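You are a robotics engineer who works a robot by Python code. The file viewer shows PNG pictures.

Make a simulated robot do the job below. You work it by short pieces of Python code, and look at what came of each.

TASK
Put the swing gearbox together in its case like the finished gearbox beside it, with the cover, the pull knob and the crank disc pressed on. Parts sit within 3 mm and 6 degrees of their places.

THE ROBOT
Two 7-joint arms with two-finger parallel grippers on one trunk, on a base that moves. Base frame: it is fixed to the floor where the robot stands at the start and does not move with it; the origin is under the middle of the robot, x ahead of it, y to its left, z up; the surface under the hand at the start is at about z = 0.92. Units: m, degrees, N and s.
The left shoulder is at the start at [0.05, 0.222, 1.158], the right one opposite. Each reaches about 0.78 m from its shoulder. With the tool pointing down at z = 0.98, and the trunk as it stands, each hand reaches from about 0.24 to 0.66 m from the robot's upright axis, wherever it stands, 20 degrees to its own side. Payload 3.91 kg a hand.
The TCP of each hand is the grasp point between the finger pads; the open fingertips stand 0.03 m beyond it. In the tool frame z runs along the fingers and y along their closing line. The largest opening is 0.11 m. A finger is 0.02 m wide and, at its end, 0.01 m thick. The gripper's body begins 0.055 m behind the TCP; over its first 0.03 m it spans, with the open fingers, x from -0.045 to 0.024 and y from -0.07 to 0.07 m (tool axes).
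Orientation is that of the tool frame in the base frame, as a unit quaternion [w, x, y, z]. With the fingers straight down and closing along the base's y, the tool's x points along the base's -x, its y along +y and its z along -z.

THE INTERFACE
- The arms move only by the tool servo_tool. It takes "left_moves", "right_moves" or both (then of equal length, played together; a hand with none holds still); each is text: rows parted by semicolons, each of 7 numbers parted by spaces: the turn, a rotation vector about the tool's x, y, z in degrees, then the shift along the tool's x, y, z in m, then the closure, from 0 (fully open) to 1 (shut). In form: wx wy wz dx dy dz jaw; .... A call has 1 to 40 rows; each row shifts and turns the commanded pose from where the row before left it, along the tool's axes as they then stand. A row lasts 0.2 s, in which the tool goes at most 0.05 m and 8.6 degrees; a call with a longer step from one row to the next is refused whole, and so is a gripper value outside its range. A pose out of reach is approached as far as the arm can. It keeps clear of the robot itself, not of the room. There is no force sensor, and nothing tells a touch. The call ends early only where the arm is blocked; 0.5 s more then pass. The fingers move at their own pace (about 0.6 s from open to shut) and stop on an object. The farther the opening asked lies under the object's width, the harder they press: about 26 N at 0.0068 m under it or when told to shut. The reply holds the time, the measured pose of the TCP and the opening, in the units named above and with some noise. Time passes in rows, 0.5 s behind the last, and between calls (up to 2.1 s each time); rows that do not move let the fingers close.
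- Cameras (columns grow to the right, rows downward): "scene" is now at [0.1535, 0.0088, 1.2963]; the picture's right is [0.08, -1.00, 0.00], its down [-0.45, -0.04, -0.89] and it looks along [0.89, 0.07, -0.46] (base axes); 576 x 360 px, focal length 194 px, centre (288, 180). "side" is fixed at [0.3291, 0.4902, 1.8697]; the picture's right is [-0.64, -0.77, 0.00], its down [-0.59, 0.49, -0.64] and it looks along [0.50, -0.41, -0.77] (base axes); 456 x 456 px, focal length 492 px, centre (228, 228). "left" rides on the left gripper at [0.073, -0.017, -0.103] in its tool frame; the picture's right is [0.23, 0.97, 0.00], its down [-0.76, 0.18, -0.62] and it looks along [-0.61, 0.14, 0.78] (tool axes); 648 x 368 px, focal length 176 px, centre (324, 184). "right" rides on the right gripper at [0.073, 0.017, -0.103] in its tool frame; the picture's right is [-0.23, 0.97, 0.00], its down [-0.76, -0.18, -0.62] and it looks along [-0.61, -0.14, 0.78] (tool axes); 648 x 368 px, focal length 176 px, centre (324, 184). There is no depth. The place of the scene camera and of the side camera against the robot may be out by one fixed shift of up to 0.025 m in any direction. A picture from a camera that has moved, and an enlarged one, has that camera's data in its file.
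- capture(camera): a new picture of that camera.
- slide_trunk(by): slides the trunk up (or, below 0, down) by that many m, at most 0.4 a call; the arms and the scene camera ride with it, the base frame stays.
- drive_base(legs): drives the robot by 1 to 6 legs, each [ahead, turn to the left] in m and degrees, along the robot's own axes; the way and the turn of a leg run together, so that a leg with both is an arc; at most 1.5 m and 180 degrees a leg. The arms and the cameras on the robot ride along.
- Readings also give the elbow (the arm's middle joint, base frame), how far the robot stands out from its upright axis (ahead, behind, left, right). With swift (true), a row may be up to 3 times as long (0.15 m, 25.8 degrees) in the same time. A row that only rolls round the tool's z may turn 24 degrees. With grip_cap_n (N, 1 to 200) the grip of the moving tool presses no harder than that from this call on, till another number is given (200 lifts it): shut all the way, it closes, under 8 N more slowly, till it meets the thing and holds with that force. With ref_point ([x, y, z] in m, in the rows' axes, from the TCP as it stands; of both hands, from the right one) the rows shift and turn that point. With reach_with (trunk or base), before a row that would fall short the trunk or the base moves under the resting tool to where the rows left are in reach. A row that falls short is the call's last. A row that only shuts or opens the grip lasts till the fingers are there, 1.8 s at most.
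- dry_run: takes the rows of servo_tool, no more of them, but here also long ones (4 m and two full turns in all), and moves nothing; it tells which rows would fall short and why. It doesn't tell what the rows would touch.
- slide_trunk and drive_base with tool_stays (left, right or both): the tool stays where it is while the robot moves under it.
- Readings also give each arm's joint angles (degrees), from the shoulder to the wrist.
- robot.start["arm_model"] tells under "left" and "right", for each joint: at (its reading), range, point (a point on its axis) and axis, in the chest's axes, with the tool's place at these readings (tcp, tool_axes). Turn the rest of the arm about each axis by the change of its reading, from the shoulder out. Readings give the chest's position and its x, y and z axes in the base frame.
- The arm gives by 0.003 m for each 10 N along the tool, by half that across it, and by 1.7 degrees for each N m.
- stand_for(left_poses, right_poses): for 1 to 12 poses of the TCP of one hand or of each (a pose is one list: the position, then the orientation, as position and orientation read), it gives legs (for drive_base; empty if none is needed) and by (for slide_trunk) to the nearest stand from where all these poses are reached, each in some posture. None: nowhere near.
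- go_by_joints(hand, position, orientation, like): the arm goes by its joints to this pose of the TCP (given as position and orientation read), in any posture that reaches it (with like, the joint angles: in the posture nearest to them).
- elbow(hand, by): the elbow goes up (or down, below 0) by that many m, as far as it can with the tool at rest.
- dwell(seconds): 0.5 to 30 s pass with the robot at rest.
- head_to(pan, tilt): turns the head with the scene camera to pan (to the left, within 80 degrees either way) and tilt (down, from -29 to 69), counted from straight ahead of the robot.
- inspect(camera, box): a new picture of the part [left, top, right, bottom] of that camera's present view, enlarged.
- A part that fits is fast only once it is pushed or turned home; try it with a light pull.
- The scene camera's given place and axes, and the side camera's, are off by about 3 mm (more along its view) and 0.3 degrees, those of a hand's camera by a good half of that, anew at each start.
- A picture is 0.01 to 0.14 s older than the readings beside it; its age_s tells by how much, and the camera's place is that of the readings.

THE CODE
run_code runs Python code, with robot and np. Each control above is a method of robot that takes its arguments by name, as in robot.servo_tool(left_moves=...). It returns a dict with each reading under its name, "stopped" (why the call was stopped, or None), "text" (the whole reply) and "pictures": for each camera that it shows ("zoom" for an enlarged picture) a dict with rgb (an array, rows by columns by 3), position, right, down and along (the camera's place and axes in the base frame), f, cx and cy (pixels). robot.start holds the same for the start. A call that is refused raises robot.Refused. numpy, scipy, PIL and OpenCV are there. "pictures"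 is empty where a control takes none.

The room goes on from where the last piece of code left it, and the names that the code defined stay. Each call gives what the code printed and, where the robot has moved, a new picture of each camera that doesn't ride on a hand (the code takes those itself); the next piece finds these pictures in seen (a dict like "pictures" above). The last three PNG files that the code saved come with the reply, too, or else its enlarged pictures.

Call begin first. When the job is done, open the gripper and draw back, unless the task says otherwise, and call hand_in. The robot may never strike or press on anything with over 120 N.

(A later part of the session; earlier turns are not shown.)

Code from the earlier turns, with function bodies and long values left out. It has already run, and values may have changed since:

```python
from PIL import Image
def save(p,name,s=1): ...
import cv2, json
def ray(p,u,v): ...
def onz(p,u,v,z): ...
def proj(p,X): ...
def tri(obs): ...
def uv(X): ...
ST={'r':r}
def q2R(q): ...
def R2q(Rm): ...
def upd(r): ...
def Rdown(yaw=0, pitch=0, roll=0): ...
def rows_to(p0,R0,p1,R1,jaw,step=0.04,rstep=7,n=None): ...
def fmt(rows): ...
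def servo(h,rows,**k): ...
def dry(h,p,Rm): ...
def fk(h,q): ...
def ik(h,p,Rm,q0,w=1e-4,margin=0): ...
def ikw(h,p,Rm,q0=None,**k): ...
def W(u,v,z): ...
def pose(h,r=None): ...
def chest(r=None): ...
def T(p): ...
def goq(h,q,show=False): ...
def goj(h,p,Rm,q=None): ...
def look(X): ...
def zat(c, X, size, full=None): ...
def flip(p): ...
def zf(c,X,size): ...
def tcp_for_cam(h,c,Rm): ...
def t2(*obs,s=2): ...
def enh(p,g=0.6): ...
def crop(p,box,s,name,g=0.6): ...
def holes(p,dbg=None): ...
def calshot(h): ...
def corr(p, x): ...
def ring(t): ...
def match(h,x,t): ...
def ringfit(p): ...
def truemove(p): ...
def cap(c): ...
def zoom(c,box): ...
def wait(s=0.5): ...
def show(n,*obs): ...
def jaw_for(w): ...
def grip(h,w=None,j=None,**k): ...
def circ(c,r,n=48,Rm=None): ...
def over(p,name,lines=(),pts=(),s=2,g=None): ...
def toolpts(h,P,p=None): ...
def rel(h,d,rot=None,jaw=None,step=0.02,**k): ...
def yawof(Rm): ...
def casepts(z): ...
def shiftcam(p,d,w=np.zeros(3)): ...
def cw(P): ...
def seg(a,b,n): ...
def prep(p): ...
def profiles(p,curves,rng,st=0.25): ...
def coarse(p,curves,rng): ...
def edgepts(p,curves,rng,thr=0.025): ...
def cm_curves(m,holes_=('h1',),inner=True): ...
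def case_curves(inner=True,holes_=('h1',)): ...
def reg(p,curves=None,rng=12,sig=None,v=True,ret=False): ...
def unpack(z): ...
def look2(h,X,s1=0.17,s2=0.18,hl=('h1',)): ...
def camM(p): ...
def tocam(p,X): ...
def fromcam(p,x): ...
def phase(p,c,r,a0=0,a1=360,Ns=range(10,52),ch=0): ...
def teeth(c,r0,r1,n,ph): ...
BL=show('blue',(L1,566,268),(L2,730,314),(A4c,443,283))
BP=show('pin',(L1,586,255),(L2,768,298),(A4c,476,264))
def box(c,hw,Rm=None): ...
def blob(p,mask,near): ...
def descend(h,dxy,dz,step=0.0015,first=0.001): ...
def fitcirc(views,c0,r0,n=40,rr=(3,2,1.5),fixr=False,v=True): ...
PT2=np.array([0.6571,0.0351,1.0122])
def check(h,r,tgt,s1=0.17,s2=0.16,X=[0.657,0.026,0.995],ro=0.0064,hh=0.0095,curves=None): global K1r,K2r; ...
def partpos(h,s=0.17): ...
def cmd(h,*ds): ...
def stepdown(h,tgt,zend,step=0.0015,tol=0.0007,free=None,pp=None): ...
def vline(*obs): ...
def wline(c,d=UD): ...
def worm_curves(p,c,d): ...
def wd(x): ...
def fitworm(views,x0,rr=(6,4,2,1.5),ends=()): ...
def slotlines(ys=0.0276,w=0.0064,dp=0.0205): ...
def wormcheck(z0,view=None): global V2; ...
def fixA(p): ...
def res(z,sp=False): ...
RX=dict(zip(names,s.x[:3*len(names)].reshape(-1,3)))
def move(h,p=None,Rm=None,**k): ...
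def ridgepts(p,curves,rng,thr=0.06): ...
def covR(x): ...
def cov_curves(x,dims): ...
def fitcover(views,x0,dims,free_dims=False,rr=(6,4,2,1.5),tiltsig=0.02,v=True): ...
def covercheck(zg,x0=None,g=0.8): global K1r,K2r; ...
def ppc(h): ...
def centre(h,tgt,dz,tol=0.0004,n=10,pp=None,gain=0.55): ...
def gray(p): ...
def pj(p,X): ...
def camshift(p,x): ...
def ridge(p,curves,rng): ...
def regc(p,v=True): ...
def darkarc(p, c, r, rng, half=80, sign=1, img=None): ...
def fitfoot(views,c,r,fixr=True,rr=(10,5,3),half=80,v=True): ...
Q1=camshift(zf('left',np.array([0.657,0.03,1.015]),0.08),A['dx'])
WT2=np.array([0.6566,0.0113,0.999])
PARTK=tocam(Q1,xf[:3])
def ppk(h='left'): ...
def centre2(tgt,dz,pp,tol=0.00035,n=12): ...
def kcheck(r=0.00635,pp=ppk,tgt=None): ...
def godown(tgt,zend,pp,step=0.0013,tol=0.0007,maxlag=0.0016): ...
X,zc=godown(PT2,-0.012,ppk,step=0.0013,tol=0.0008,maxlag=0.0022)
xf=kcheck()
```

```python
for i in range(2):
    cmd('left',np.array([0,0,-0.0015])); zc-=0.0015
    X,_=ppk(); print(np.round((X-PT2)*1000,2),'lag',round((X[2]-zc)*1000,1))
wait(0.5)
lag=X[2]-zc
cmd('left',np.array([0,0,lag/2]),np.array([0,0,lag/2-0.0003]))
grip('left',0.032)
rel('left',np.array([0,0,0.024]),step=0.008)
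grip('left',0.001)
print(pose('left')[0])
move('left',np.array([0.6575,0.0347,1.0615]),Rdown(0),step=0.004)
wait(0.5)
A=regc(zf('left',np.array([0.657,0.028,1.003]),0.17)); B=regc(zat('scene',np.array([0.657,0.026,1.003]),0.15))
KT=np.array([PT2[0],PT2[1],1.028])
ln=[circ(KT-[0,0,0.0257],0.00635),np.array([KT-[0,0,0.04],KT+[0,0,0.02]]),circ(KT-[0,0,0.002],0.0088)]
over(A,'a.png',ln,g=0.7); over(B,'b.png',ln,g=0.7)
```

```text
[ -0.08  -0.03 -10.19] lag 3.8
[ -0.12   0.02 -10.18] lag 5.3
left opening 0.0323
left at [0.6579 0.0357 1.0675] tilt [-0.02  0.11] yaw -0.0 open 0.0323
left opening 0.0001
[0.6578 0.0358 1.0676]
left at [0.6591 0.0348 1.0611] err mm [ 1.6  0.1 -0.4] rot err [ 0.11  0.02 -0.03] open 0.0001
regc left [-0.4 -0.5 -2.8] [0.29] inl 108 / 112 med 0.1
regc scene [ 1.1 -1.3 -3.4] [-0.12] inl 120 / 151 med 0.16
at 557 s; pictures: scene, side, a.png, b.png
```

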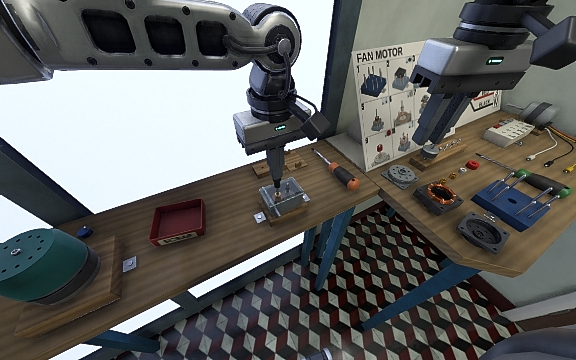

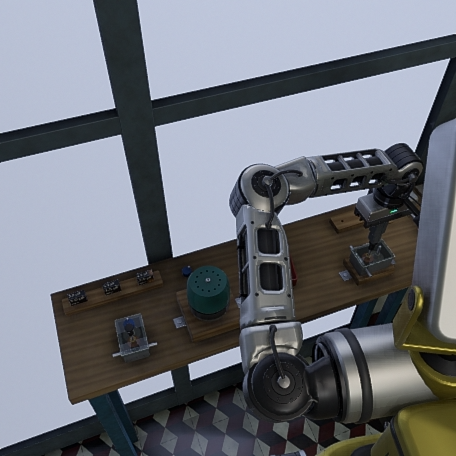

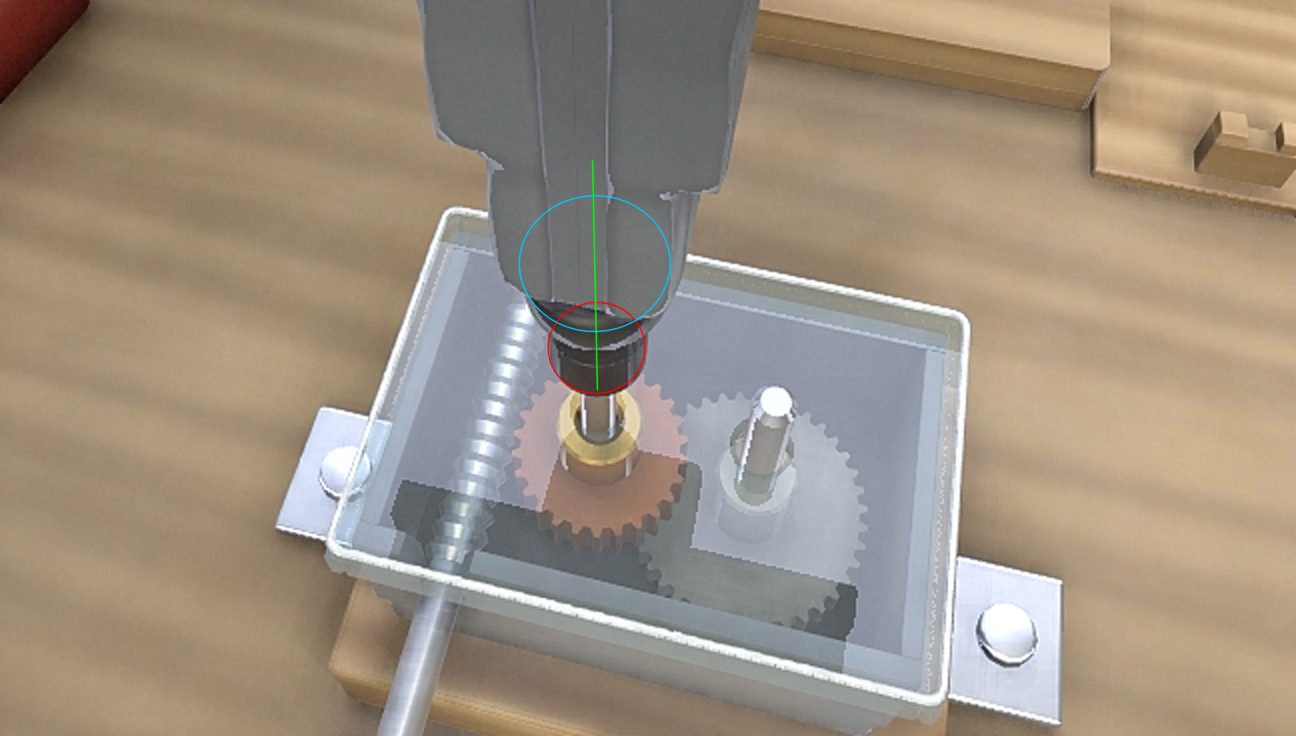

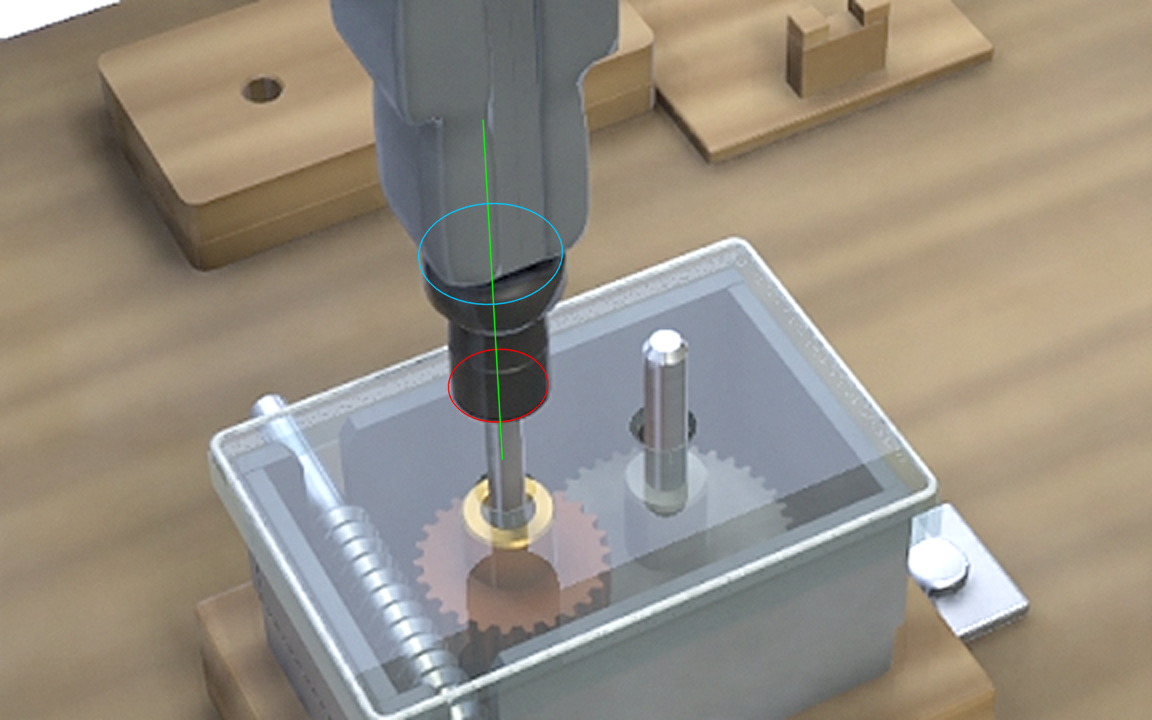

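```python
cmd('left',np.array([-0.0008,0,0]))
p0=pose('left')[0]; print(p0); zc=p0[2]
for i in range(8):
    cmd('left',np.array([0,0,-0.0022])); zc-=0.0022
    p,Rm=pose('left')
    print(np.round(p,4),'lag mm',round((p[2]-zc)*1000,1),'~N',round((p[2]-zc)/0.0003), ST['r'].get('stopped'))
    if p[2]-zc>0.0098: break
wait(0.6)
up=1.068-zc
cmd('left',*[np.array([0,0,up/4])]*4)
grip('left',0.032)
print(pose('left')[0])
A=regc(zf('left',np.array([0.657,0.028,1.003]),0.17)); B=regc(zat('scene',np.array([0.657,0.026,1.003]),0.15))
xf=fitfoot([A,B],KT-[0,0,0.0257],0.00635,rr=(4,2,1.5))
over(A,'a.png',ln,g=0.7); over(B,'b.png',ln,g=0.7)
```

```text
[0.6587 0.0358 1.0609]
[0.6578 0.0363 1.0593] lag mm 0.6 ~N 2 None
[0.6563 0.0336 1.0573] lag mm 0.8 ~N 3 None
[0.6564 0.0339 1.0572] lag mm 2.9 ~N 10 None
[0.6568 0.0352 1.0576] lag mm 5.5 ~N 18 None
[0.6567 0.035  1.0576] lag mm 7.7 ~N 26 None
[0.6569 0.0352 1.0575] lag mm 9.8 ~N 33 None
left opening 0.0321
[0.6573 0.0359 1.0678]
regc left [-0.4 -0.9 -1.8] [0.14] inl 104 / 116 med 0.14
regc scene [ 1.2 -1.2 -3.6] [-0.15] inl 119 / 150 med 0.17
foot [0.6567 0.0348 1.0023 0.0064] n [33, 33] med 0.12
at 563 s; pictures: scene, side, a.png, b.png
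```

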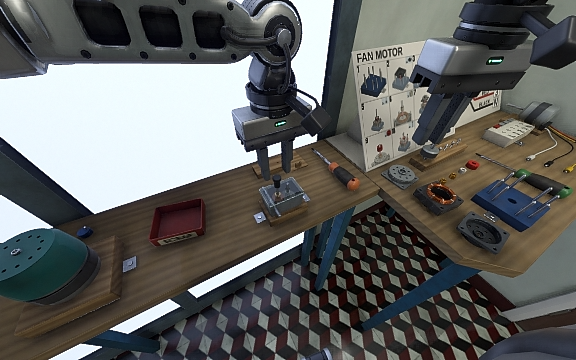

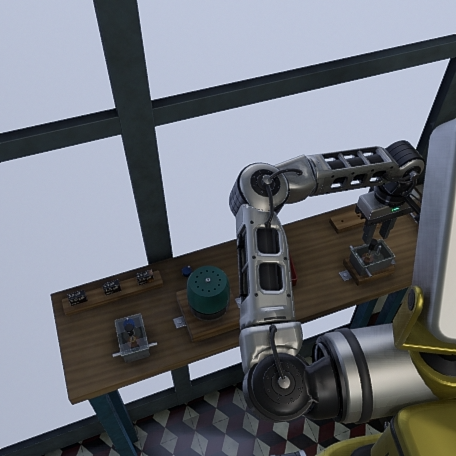

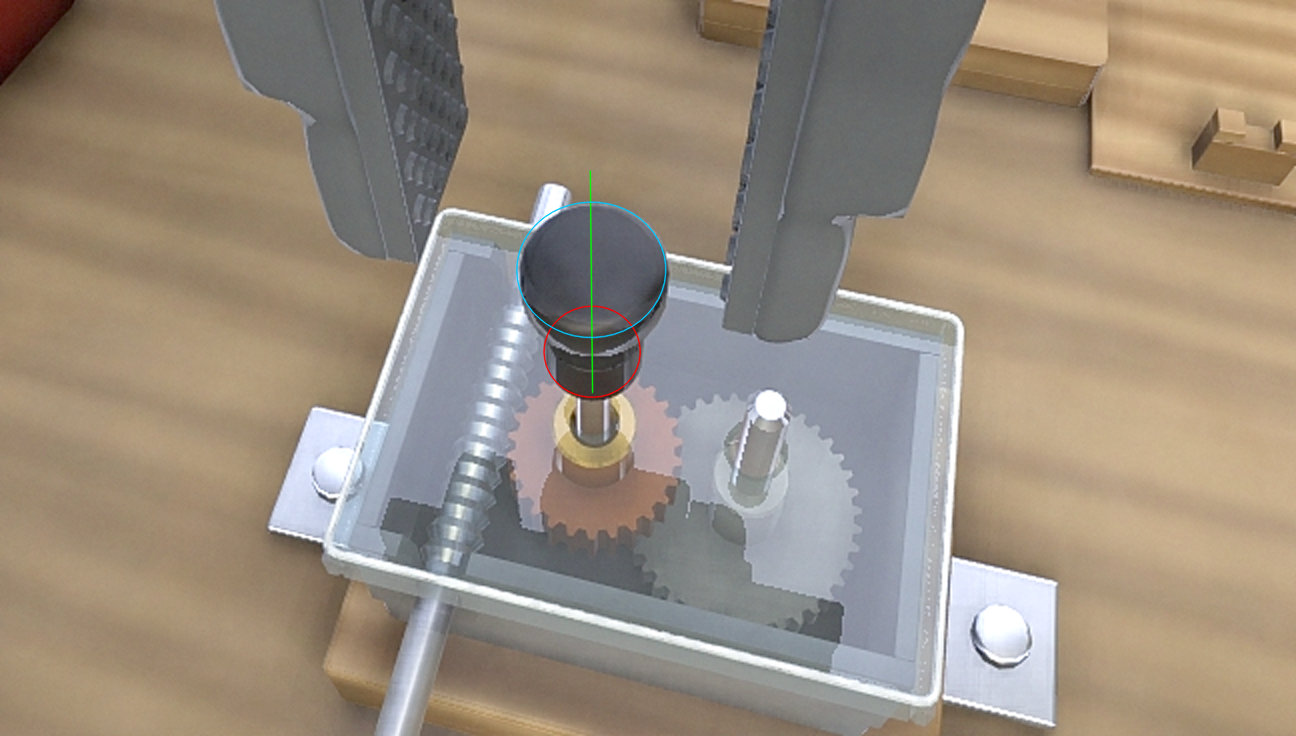

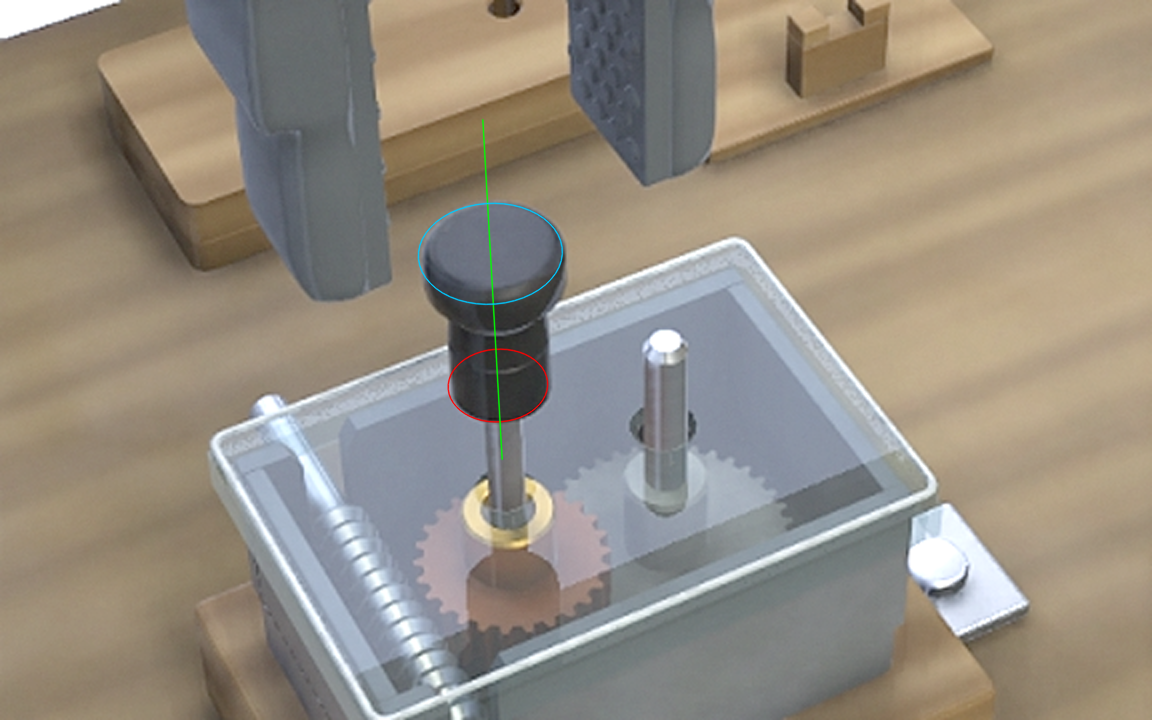

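```python
move('left',np.array([0.6578,0.0344,1.043]),Rdown(0),step=0.007)
for i in range(6):
    X,_=ppk(); e=X-np.r_[0.6568,0.0349,1.0023]; print(np.round(e*1000,2))
    if abs(e[1])<0.0004 and abs(e[0])<0.001: break
    cmd('left',np.r_[-0.55*e[:2],0])
grip('left',j=1.0,grip_cap_n=2)
wait(0.5)
box=np.array([0.657,0.03,0.992])
Pa=zat('scene',box,0.09); z0=ppk()[0][2]
cmd('left',np.array([0,0,0.0012]),np.array([0,0,0.0012]))
wait(0.5)
Pb=zat('scene',box,0.09); z1=ppk()[0][2]
print('hand rose',(z1-z0)*1000, ST['r']['left_opening'])
Image.fromarray(np.hstack([enh(Pa,0.7)['rgb'][:,130:450],enh(Pb,0.7)['rgb'][:,130:450]])).resize((1280,720),Image.BICUBIC).save('a.png')
df=np.abs(Pa['rgb'].astype(float)-Pb['rgb']).mean(2); Image.fromarray(np.clip(df*5,0,255).astype(np.uint8)).resize((1152,720)).save('b.png')
```

```text
left at [0.6578 0.0334 1.0429] err mm [-0.  -1.  -0.1] rot err [ 0.11  0.02 -0.03] open 0.0321
[-1.28 -0.46  2.97]
[ 0.59 -1.74 -0.46]
[-0.07 -0.47 -0.69]
[ 0.11 -0.45 -0.45]
[ 0.2  -0.43 -0.4 ]
[ 0.2  -0.43 -0.4 ]
left opening 0.0174
hand rose 1.500419300836331 0.0174
Traceback (most recent call last):
  File "code119", line 14, in <module>
    Image.fromarray(np.hstack([enh(Pa,0.7)['rgb'][:,130:450],enh(Pb,0.7)['rgb'][:,130:450]])).resize((1280,720),Image.BICUBIC).save('a.png')
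                               ~~~~~~~~~~~^^^^^^^
IndexError: only integers, slices (`:`), ellipsis (`...`), numpy.newaxis (`None`) and integer or boolean arrays are valid indices
at 569 s; pictures: scene, side, 1384_zoom.png, 1388_zoom.png, 1390_zoom.png
```

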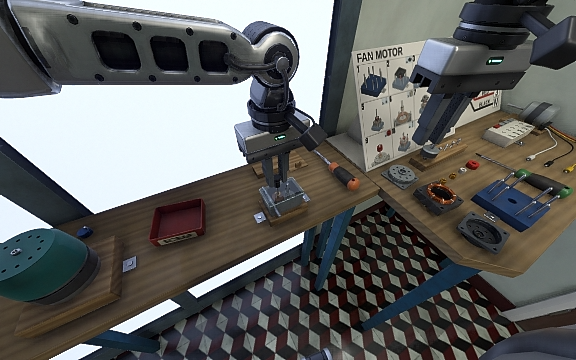

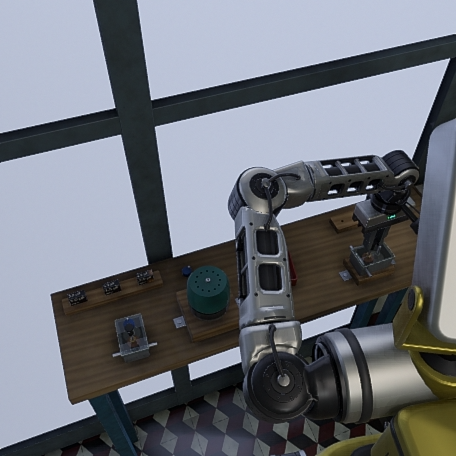

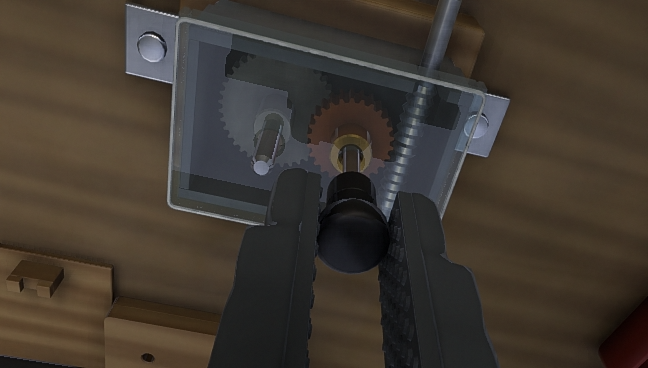

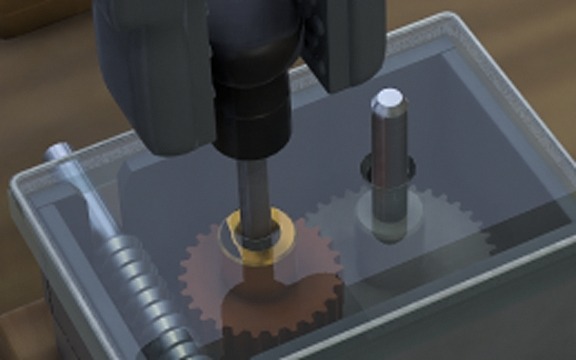

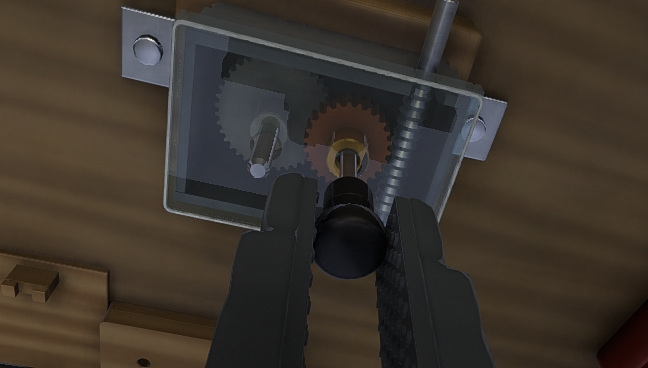

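```python
Image.fromarray(np.hstack([enh(Pa,0.7)[:,130:450],enh(Pb,0.7)[:,130:450]])).resize((1280,720),Image.BICUBIC).save('a.png')
df=np.abs(Pa['rgb'].astype(float)-Pb['rgb']).mean(2); Image.fromarray(np.clip(df*5,0,255).astype(np.uint8)).resize((1152,720)).save('b.png')
def shift(a,b,box):
    x0,y0,x1,y1=box
    A=a['rgb'].astype(np.float32);B=b['rgb'].astype(np.float32)
    up=lambda m:cv2.resize(m,None,fx=5,fy=5,interpolation=cv2.INTER_CUBIC)
    r=cv2.matchTemplate(up(B[y0-10:y1+10,x0-10:x1+10]),up(A[y0:y1,x0:x1]),cv2.TM_CCOEFF_NORMED)
    j,i=np.unravel_index(r.argmax(),r.shape); return ((i-50)/5,(j-50)/5,round(float(r.max()),2))
for n,bx in dict(knobfoot=(218,140,295,172),bush=(218,205,298,268),wheel=(175,250,215,330),white=(365,85,412,125),worm=(45,138,85,175),corner=(420,12,470,50),finger=(130,125,205,165)).items(): print(n,shift(Pa,Pb,bx))
```

```text
knobfoot (np.float64(0.0), np.float64(-10.0), 0.9)
bush (np.float64(1.4), np.float64(-10.0), 0.75)
wheel (np.float64(1.2), np.float64(-10.0), 0.65)
white (np.float64(-2.6), np.float64(-5.0), 0.96)
worm (np.float64(6.4), np.float64(-6.6), 0.99)
corner (np.float64(-4.2), np.float64(-2.2), 0.96)
finger (np.float64(5.4), np.float64(-10.0), 0.93)
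at 569 s; pictures: a.png, b.png
```

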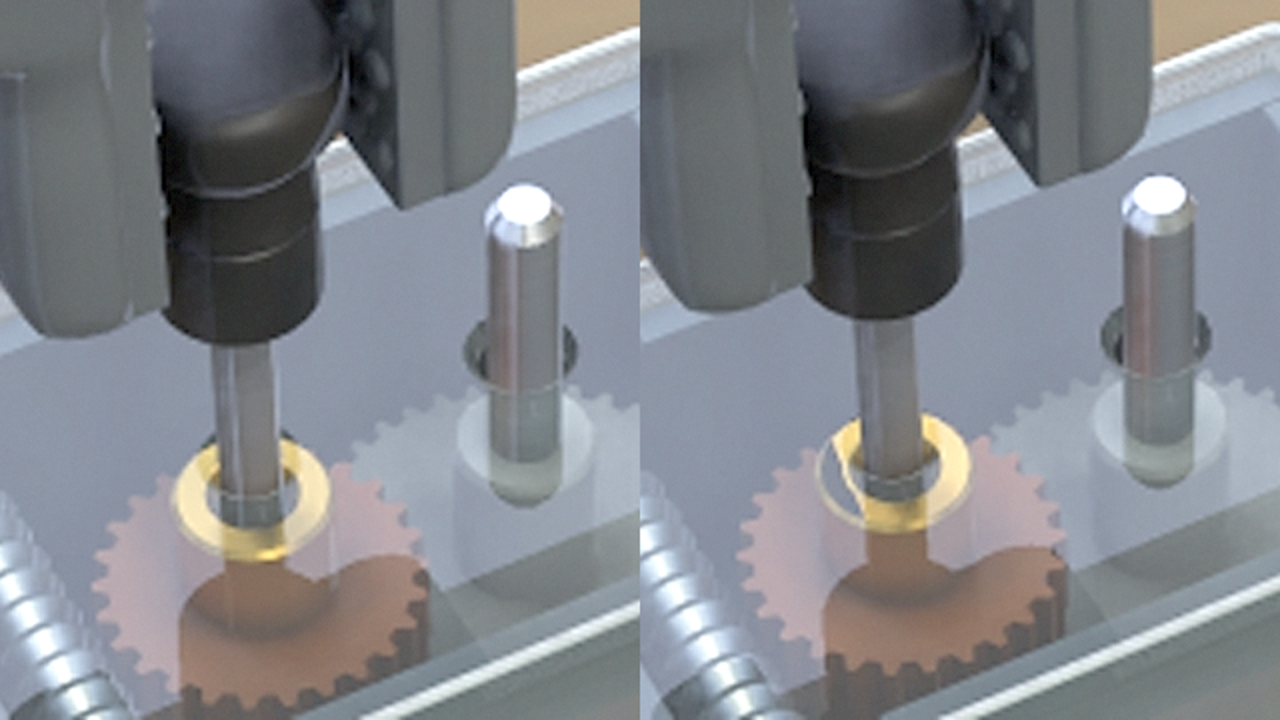

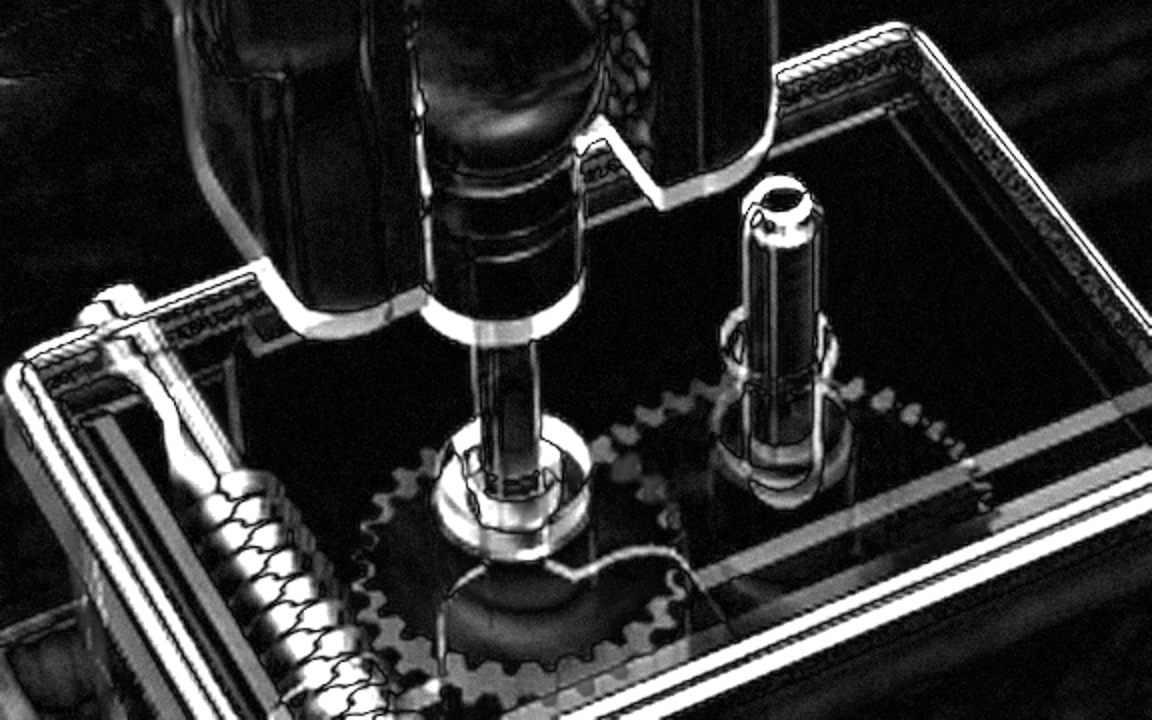

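```python
cmd('left',np.array([0,0,-0.0012]),np.array([0,0,-0.0012]),np.array([0,0,-0.001]))
wait(0.5)
print((ppk()[0]-PT2)*1000)
grip('left',0.034)
rel('left',np.array([0,0,0.028]),step=0.008)
grip('left',j=0.65,grip_cap_n=200)
A=regc(zf('left',np.array([0.657,0.028,1.003]),0.17)); B=regc(zat('scene',np.array([0.657,0.026,1.003]),0.15))
xf=fitfoot([A,B],KT-[0,0,0.0257],0.00635,rr=(4,2,1.5))
ln2=ln+[circ(np.r_[PT2[:2],0.9783],0.0064),circ(np.r_[PT2[:2],0.9686],0.015),circ(WT2,0.0019)]
over(A,'a.png',ln2,g=0.7); over(B,'b.png',ln2,g=0.7)
print(BL,BP,RX)
```

```text
[ -0.6593  -0.1269 -10.0415]
left opening 0.0341
left at [0.6585 0.0362 1.0708] tilt [0. 0.] yaw -0.0 open 0.0341
left opening 0.038
regc left [-1.  -1.4 -2.5] [0.28] inl 111 / 115 med 0.13
regc scene [ 1.1 -1.3 -3.5] [-0.13] inl 121 / 150 med 0.18
foot [0.6568 0.0348 1.0024 0.0064] n [33, 33] med 0.11
[0.7969 0.4222 0.9326] [0.7995 0.4157 0.9399] {'BL': array([0.7135, 0.6039, 0.9599]), 'BR': array([0.709, 0.549, 0.96 ]), 'FL': array([0.6309, 0.6096, 0.9591]), 'FR': array([0.6269, 0.5547, 0.9598]), 'blue': array([0.6842, 0.5782, 0.9796]), 'bush': array([0.6598, 0.5798, 0.9556]), 'knob': array([0.6607, 0.5803, 1.0051]), 'orange': array([0.6591, 0.5797, 0.9457]), 'pin': array([0.6913, 0.578 , 0.9865]), 'wl': array([0.6461, 0.6265, 0.9423]), 'wr': array([0.6396, 0.536 , 0.9427])}
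at 573 s; pictures: scene, side, a.png, b.png
```

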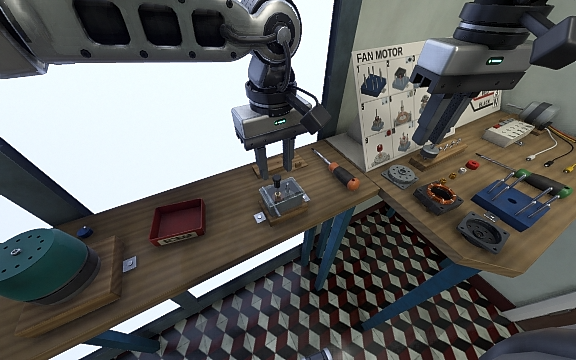

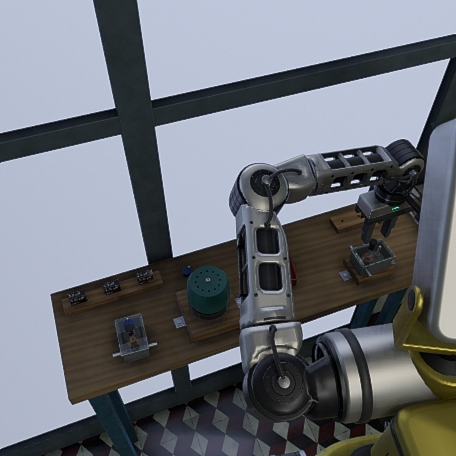

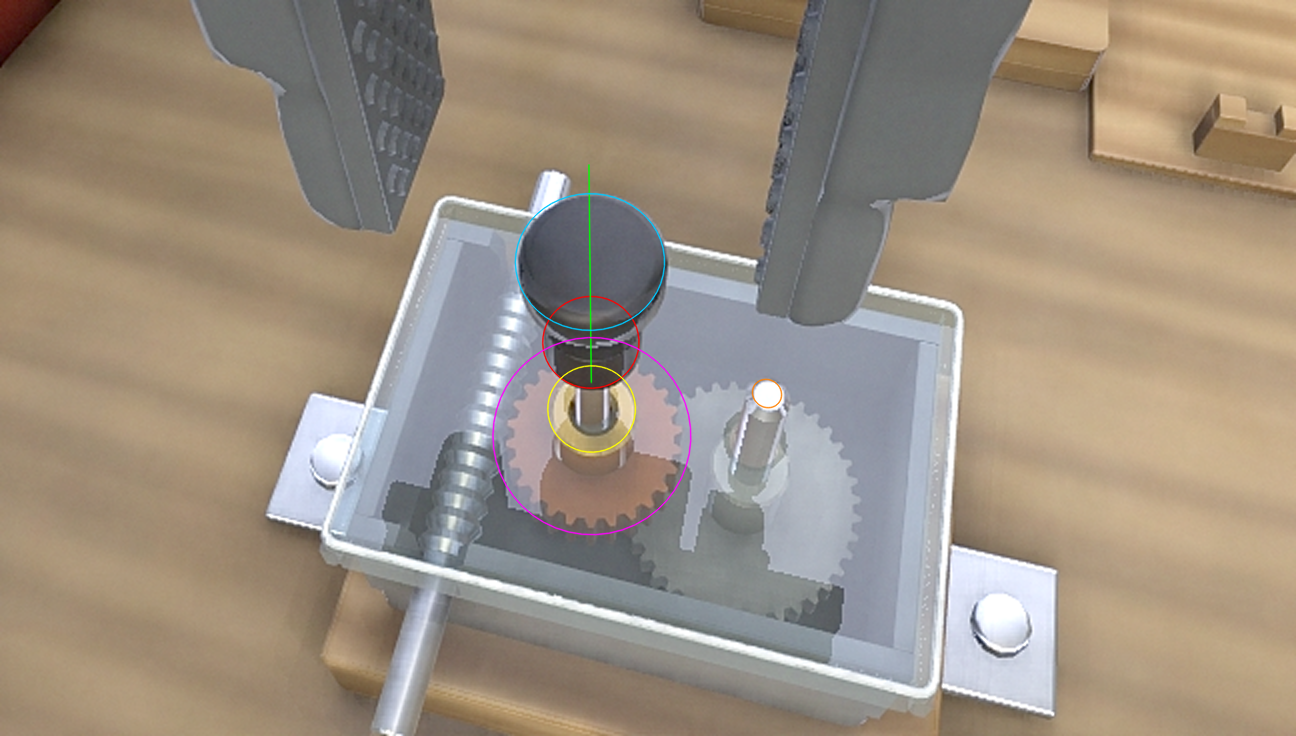

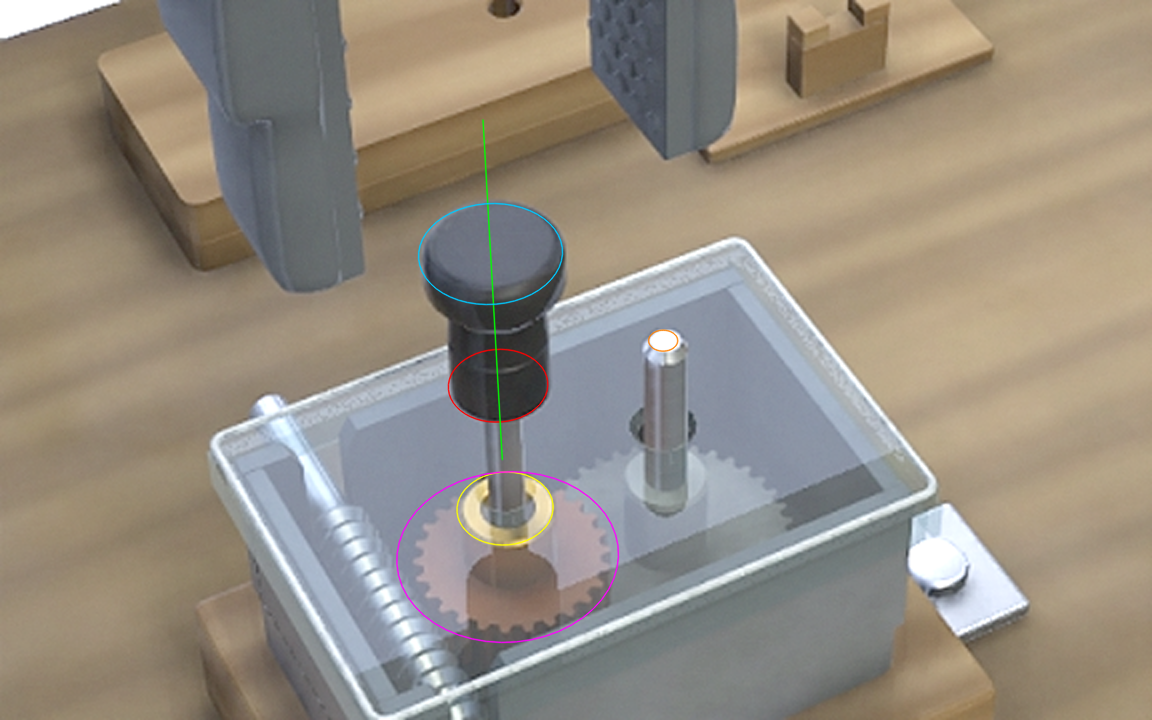

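```python
move('left',np.array([0.66,0.05,1.12]),Rdown(55),step=0.03)
move('left',np.array([0.74,0.30,1.10]),Rdown(55),step=0.035)
look(BL+[0,0,0.05])
W1=zat('scene',BL+[0.02,0.01,0.05],0.3); W2=zf('left',BL+[0.02,0.01,0.0],0.25); W3=zat('side',BL+[0.02,0.01,0.05],0.3)
ln=[np.array([[0.84,0.428,0.92],[0.84,0.428,1.2]]),np.array([[0.84,0.48,0.92],[0.84,0.48,1.2]]),np.array([[0.85,0.2,0.9203],[0.85,0.7,0.9203]]),circ(BL,0.011)]
over(W1,'a.png',ln,g=0.55); over(W2,'b.png',ln,g=0.55); over(W3,'c.png',ln,g=0.55)
```

```text
left at [0.6593 0.0496 1.12  ] err mm [-0.7 -0.4  0. ] rot err [-0.09 -0.07  0.22] open 0.038
left at [0.7397 0.3011 1.0976] err mm [-0.3  1.1 -2.4] rot err [-0.16  0.02  0.12] open 0.038
at 579 s; pictures: scene, side, a.png, b.png, c.png
```

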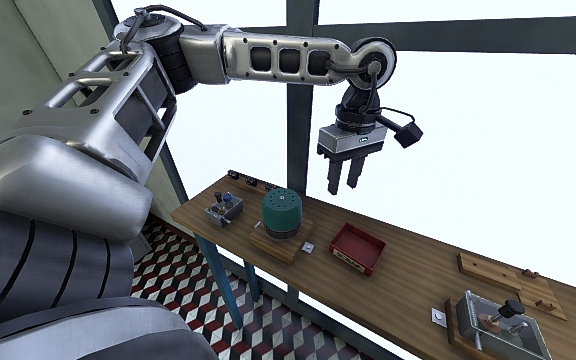

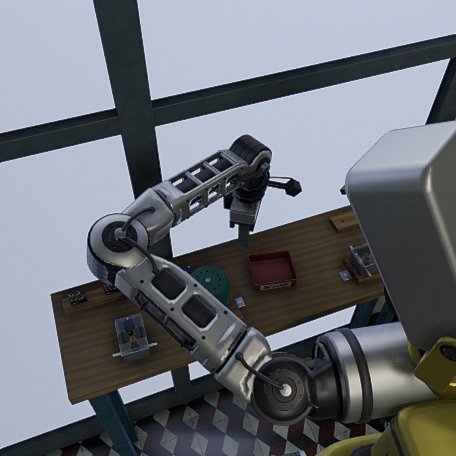

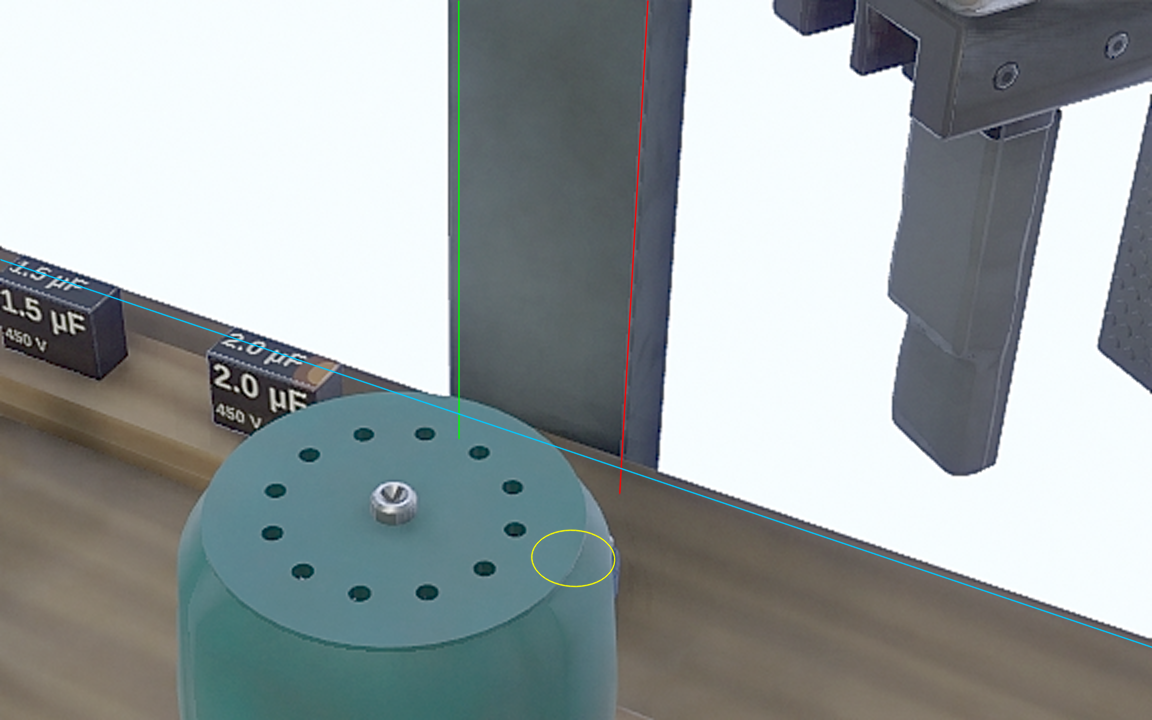

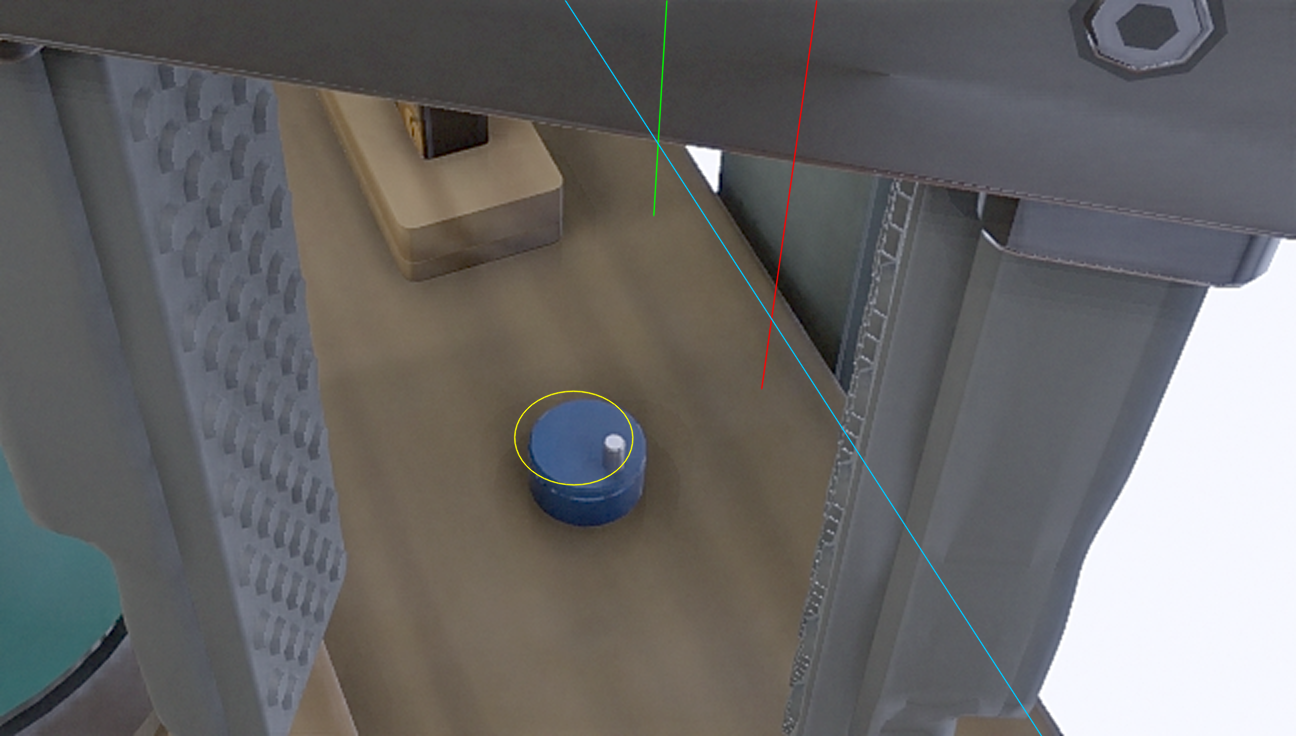

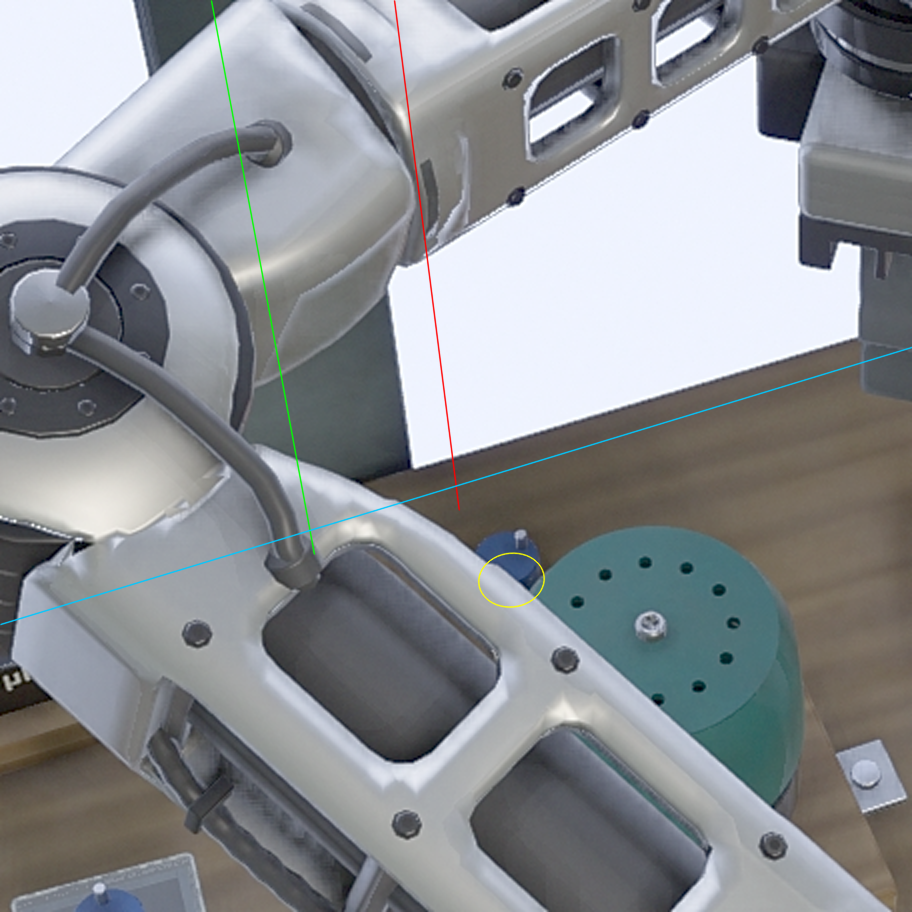

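```python
def hx(a,b):
    (p,u,v),(q,s,t)=a,b
    A=onz(p,u/2,v/2,0.92)-p['position'];B=onz(q,s/2,t/2,0.92)-q['position']
    k=np.linalg.solve(np.c_[A[:2],-B[:2]],(q['position']-p['position'])[:2]); return p['position'][:2]+k[0]*A[:2]
print('post right front',hx((W1,625,440),(W2,838,370)),'left front',hx((W1,450,380),(W2,720,185)))
print('disc',onz(W2,588/2,444/2,0.9323),'pin',onz(W2,614/2,442/2,0.9395))
print(Rdown(0,pitch=15).as_matrix().round(2))
for pit in (15,-15):
    Rm=Rdown(55,pitch=pit); print(pit,'tool z',Rm.apply([0,0,1]).round(2),'cam',(np.array([0.799,0.420,0.952])+Rm.apply([0.085,-0.017,-0.103])).round(3))
```

```text
post right front [0.8644 0.4375] left front [0.8651 0.4967]
disc [0.7988 0.4199 0.9323] pin [0.8011 0.4136 0.9395]
[[-0.97  0.    0.26]
 [ 0.    1.    0.  ]
 [-0.26  0.   -0.97]]
15 tool z [ 0.15  0.21 -0.97] cam [0.751 0.321 1.029]
-15 tool z [-0.15 -0.21 -0.97] cam [0.781 0.365 1.073]
at 579 s; pictures: none, as the robot has not moved
```

```python
print('fan hub',t2((W1,395,497),(W3,651,622)))
print('fan sides',onz(W1,177/2,600/2,1.02),onz(W1,618/2,600/2,1.02))
def boxp(x0,x1,y0,y1,z0,z1,n=7):
    g=np.array(np.meshgrid(np.linspace(x0,x1,n),np.linspace(y0,y1,n),np.linspace(z0,z1,n))).reshape(3,-1).T; return g
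HP=np.vstack([boxp(-.024,.024,-.056,.056,-.115,-.055),boxp(-.047,-.022,-.025,.025,-.125,-.06),boxp(.068,.104,-.038,0.0,-.135,-.09),boxp(-.01,.01,-.032,.032,-.055,.029)]+
   [circ(np.array([0,0,z]),r) for z,r in((-.12,.045),(-.16,.045),(-.2,.055),(-.24,.06),(-.28,.055))])
def clear(p,Rm):
    P=p+Rm.apply(HP)
    dr=np.hypot(P[:,0]-0.680,P[:,1]-0.408)-0.046; dz=P[:,2]-1.046
    fan=np.where((dr>0)&(dz>0),np.hypot(dr,dz),np.maximum(dr,dz)).min()
    du=0.865-P[:,0]; dv=np.maximum(0.4375-P[:,1],P[:,1]-0.497)
    mul=np.where((du>0)&(dv>0),np.hypot(du,dv),np.maximum(du,dv)).min()
    return np.round(np.array([fan,mul,(0.878-P[:,0]).min()])*1000)
D0=np.array([0.7988,0.4199,0.9235])
for yaw in (30,35,40,45,50,55):
    print(yaw,[ (pit,tuple(clear(D0-Rdown(yaw,pitch=pit).apply([0,0,0.0287]),Rdown(yaw,pitch=pit)).astype(int).tolist())) for pit in (0,4,8,12)])
```

```text
fan hub (array([0.6859, 0.4082, 1.0473]), [[np.float64(11.4), np.float64(-13.2)], [np.float64(-0.4), np.float64(11.6)]])
fan sides [0.6606 0.4472 1.02  ] [0.7025 0.3695 1.02  ]
30 [(0, (3, 9, 19)), (4, (3, 25, 31)), (8, (3, 32, 37)), (12, (3, 39, 43))]
35 [(0, (12, 9, 19)), (4, (12, 24, 32)), (8, (12, 30, 37)), (12, (8, 37, 42))]
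40 [(0, (21, 9, 19)), (4, (21, 22, 29)), (8, (13, 28, 34)), (12, (4, 35, 39))]
45 [(0, (25, 9, 19)), (4, (17, 21, 27)), (8, (9, 27, 31)), (12, (1, 33, 35))]
50 [(0, (21, 9, 19)), (4, (14, 21, 25)), (8, (6, 26, 29)), (12, (-1, 32, 32))]
55 [(0, (18, 9, 19)), (4, (11, 22, 23)), (8, (5, 26, 26)), (12, (-1, 31, 30))]
at 579 s; pictures: none, as the robot has not moved
```

```python
RD=Rdown(40,pitch=4)
grip('left',0.038)
def tcpD(c,z): 
    a=RD.apply([0,0,1]); t=np.array([c[0],c[1],0.9265])-a*0.025; t[2]=z; return t
DC=np.array([0.7988,0.4199,0.9323])
print(tcpD(DC,0.9515)); dry('left',tcpD(DC,1.10),RD)
move('left',tcpD(DC,1.10),RD,step=0.025)
move('left',tcpD(DC,1.0),RD,step=0.015)
wait(0.5)
D5=zf('left',DC,0.12)
over(D5,'a.png',[circ(DC,0.011),circ(DC-[0,0,0.012],0.011)],g=0.6)
D5s=zat('scene',DC+[-0.02,0,0.1],0.4); save(enh(D5s,0.6),'b.png',2)
```

```text
left opening 0.038
[0.7975 0.4188 0.9515]
every row is in reach
left at [0.7974 0.4167 1.0998] err mm [-0.1 -2.1 -0.2] rot err [-0.19  0.46 -0.16] open 0.038
left at [0.7989 0.419  1.0014] err mm [1.5 0.2 1.4] rot err [-0.27 -0.11 -0.06] open 0.038
at 583 s; pictures: scene, side, a.png, b.png
```

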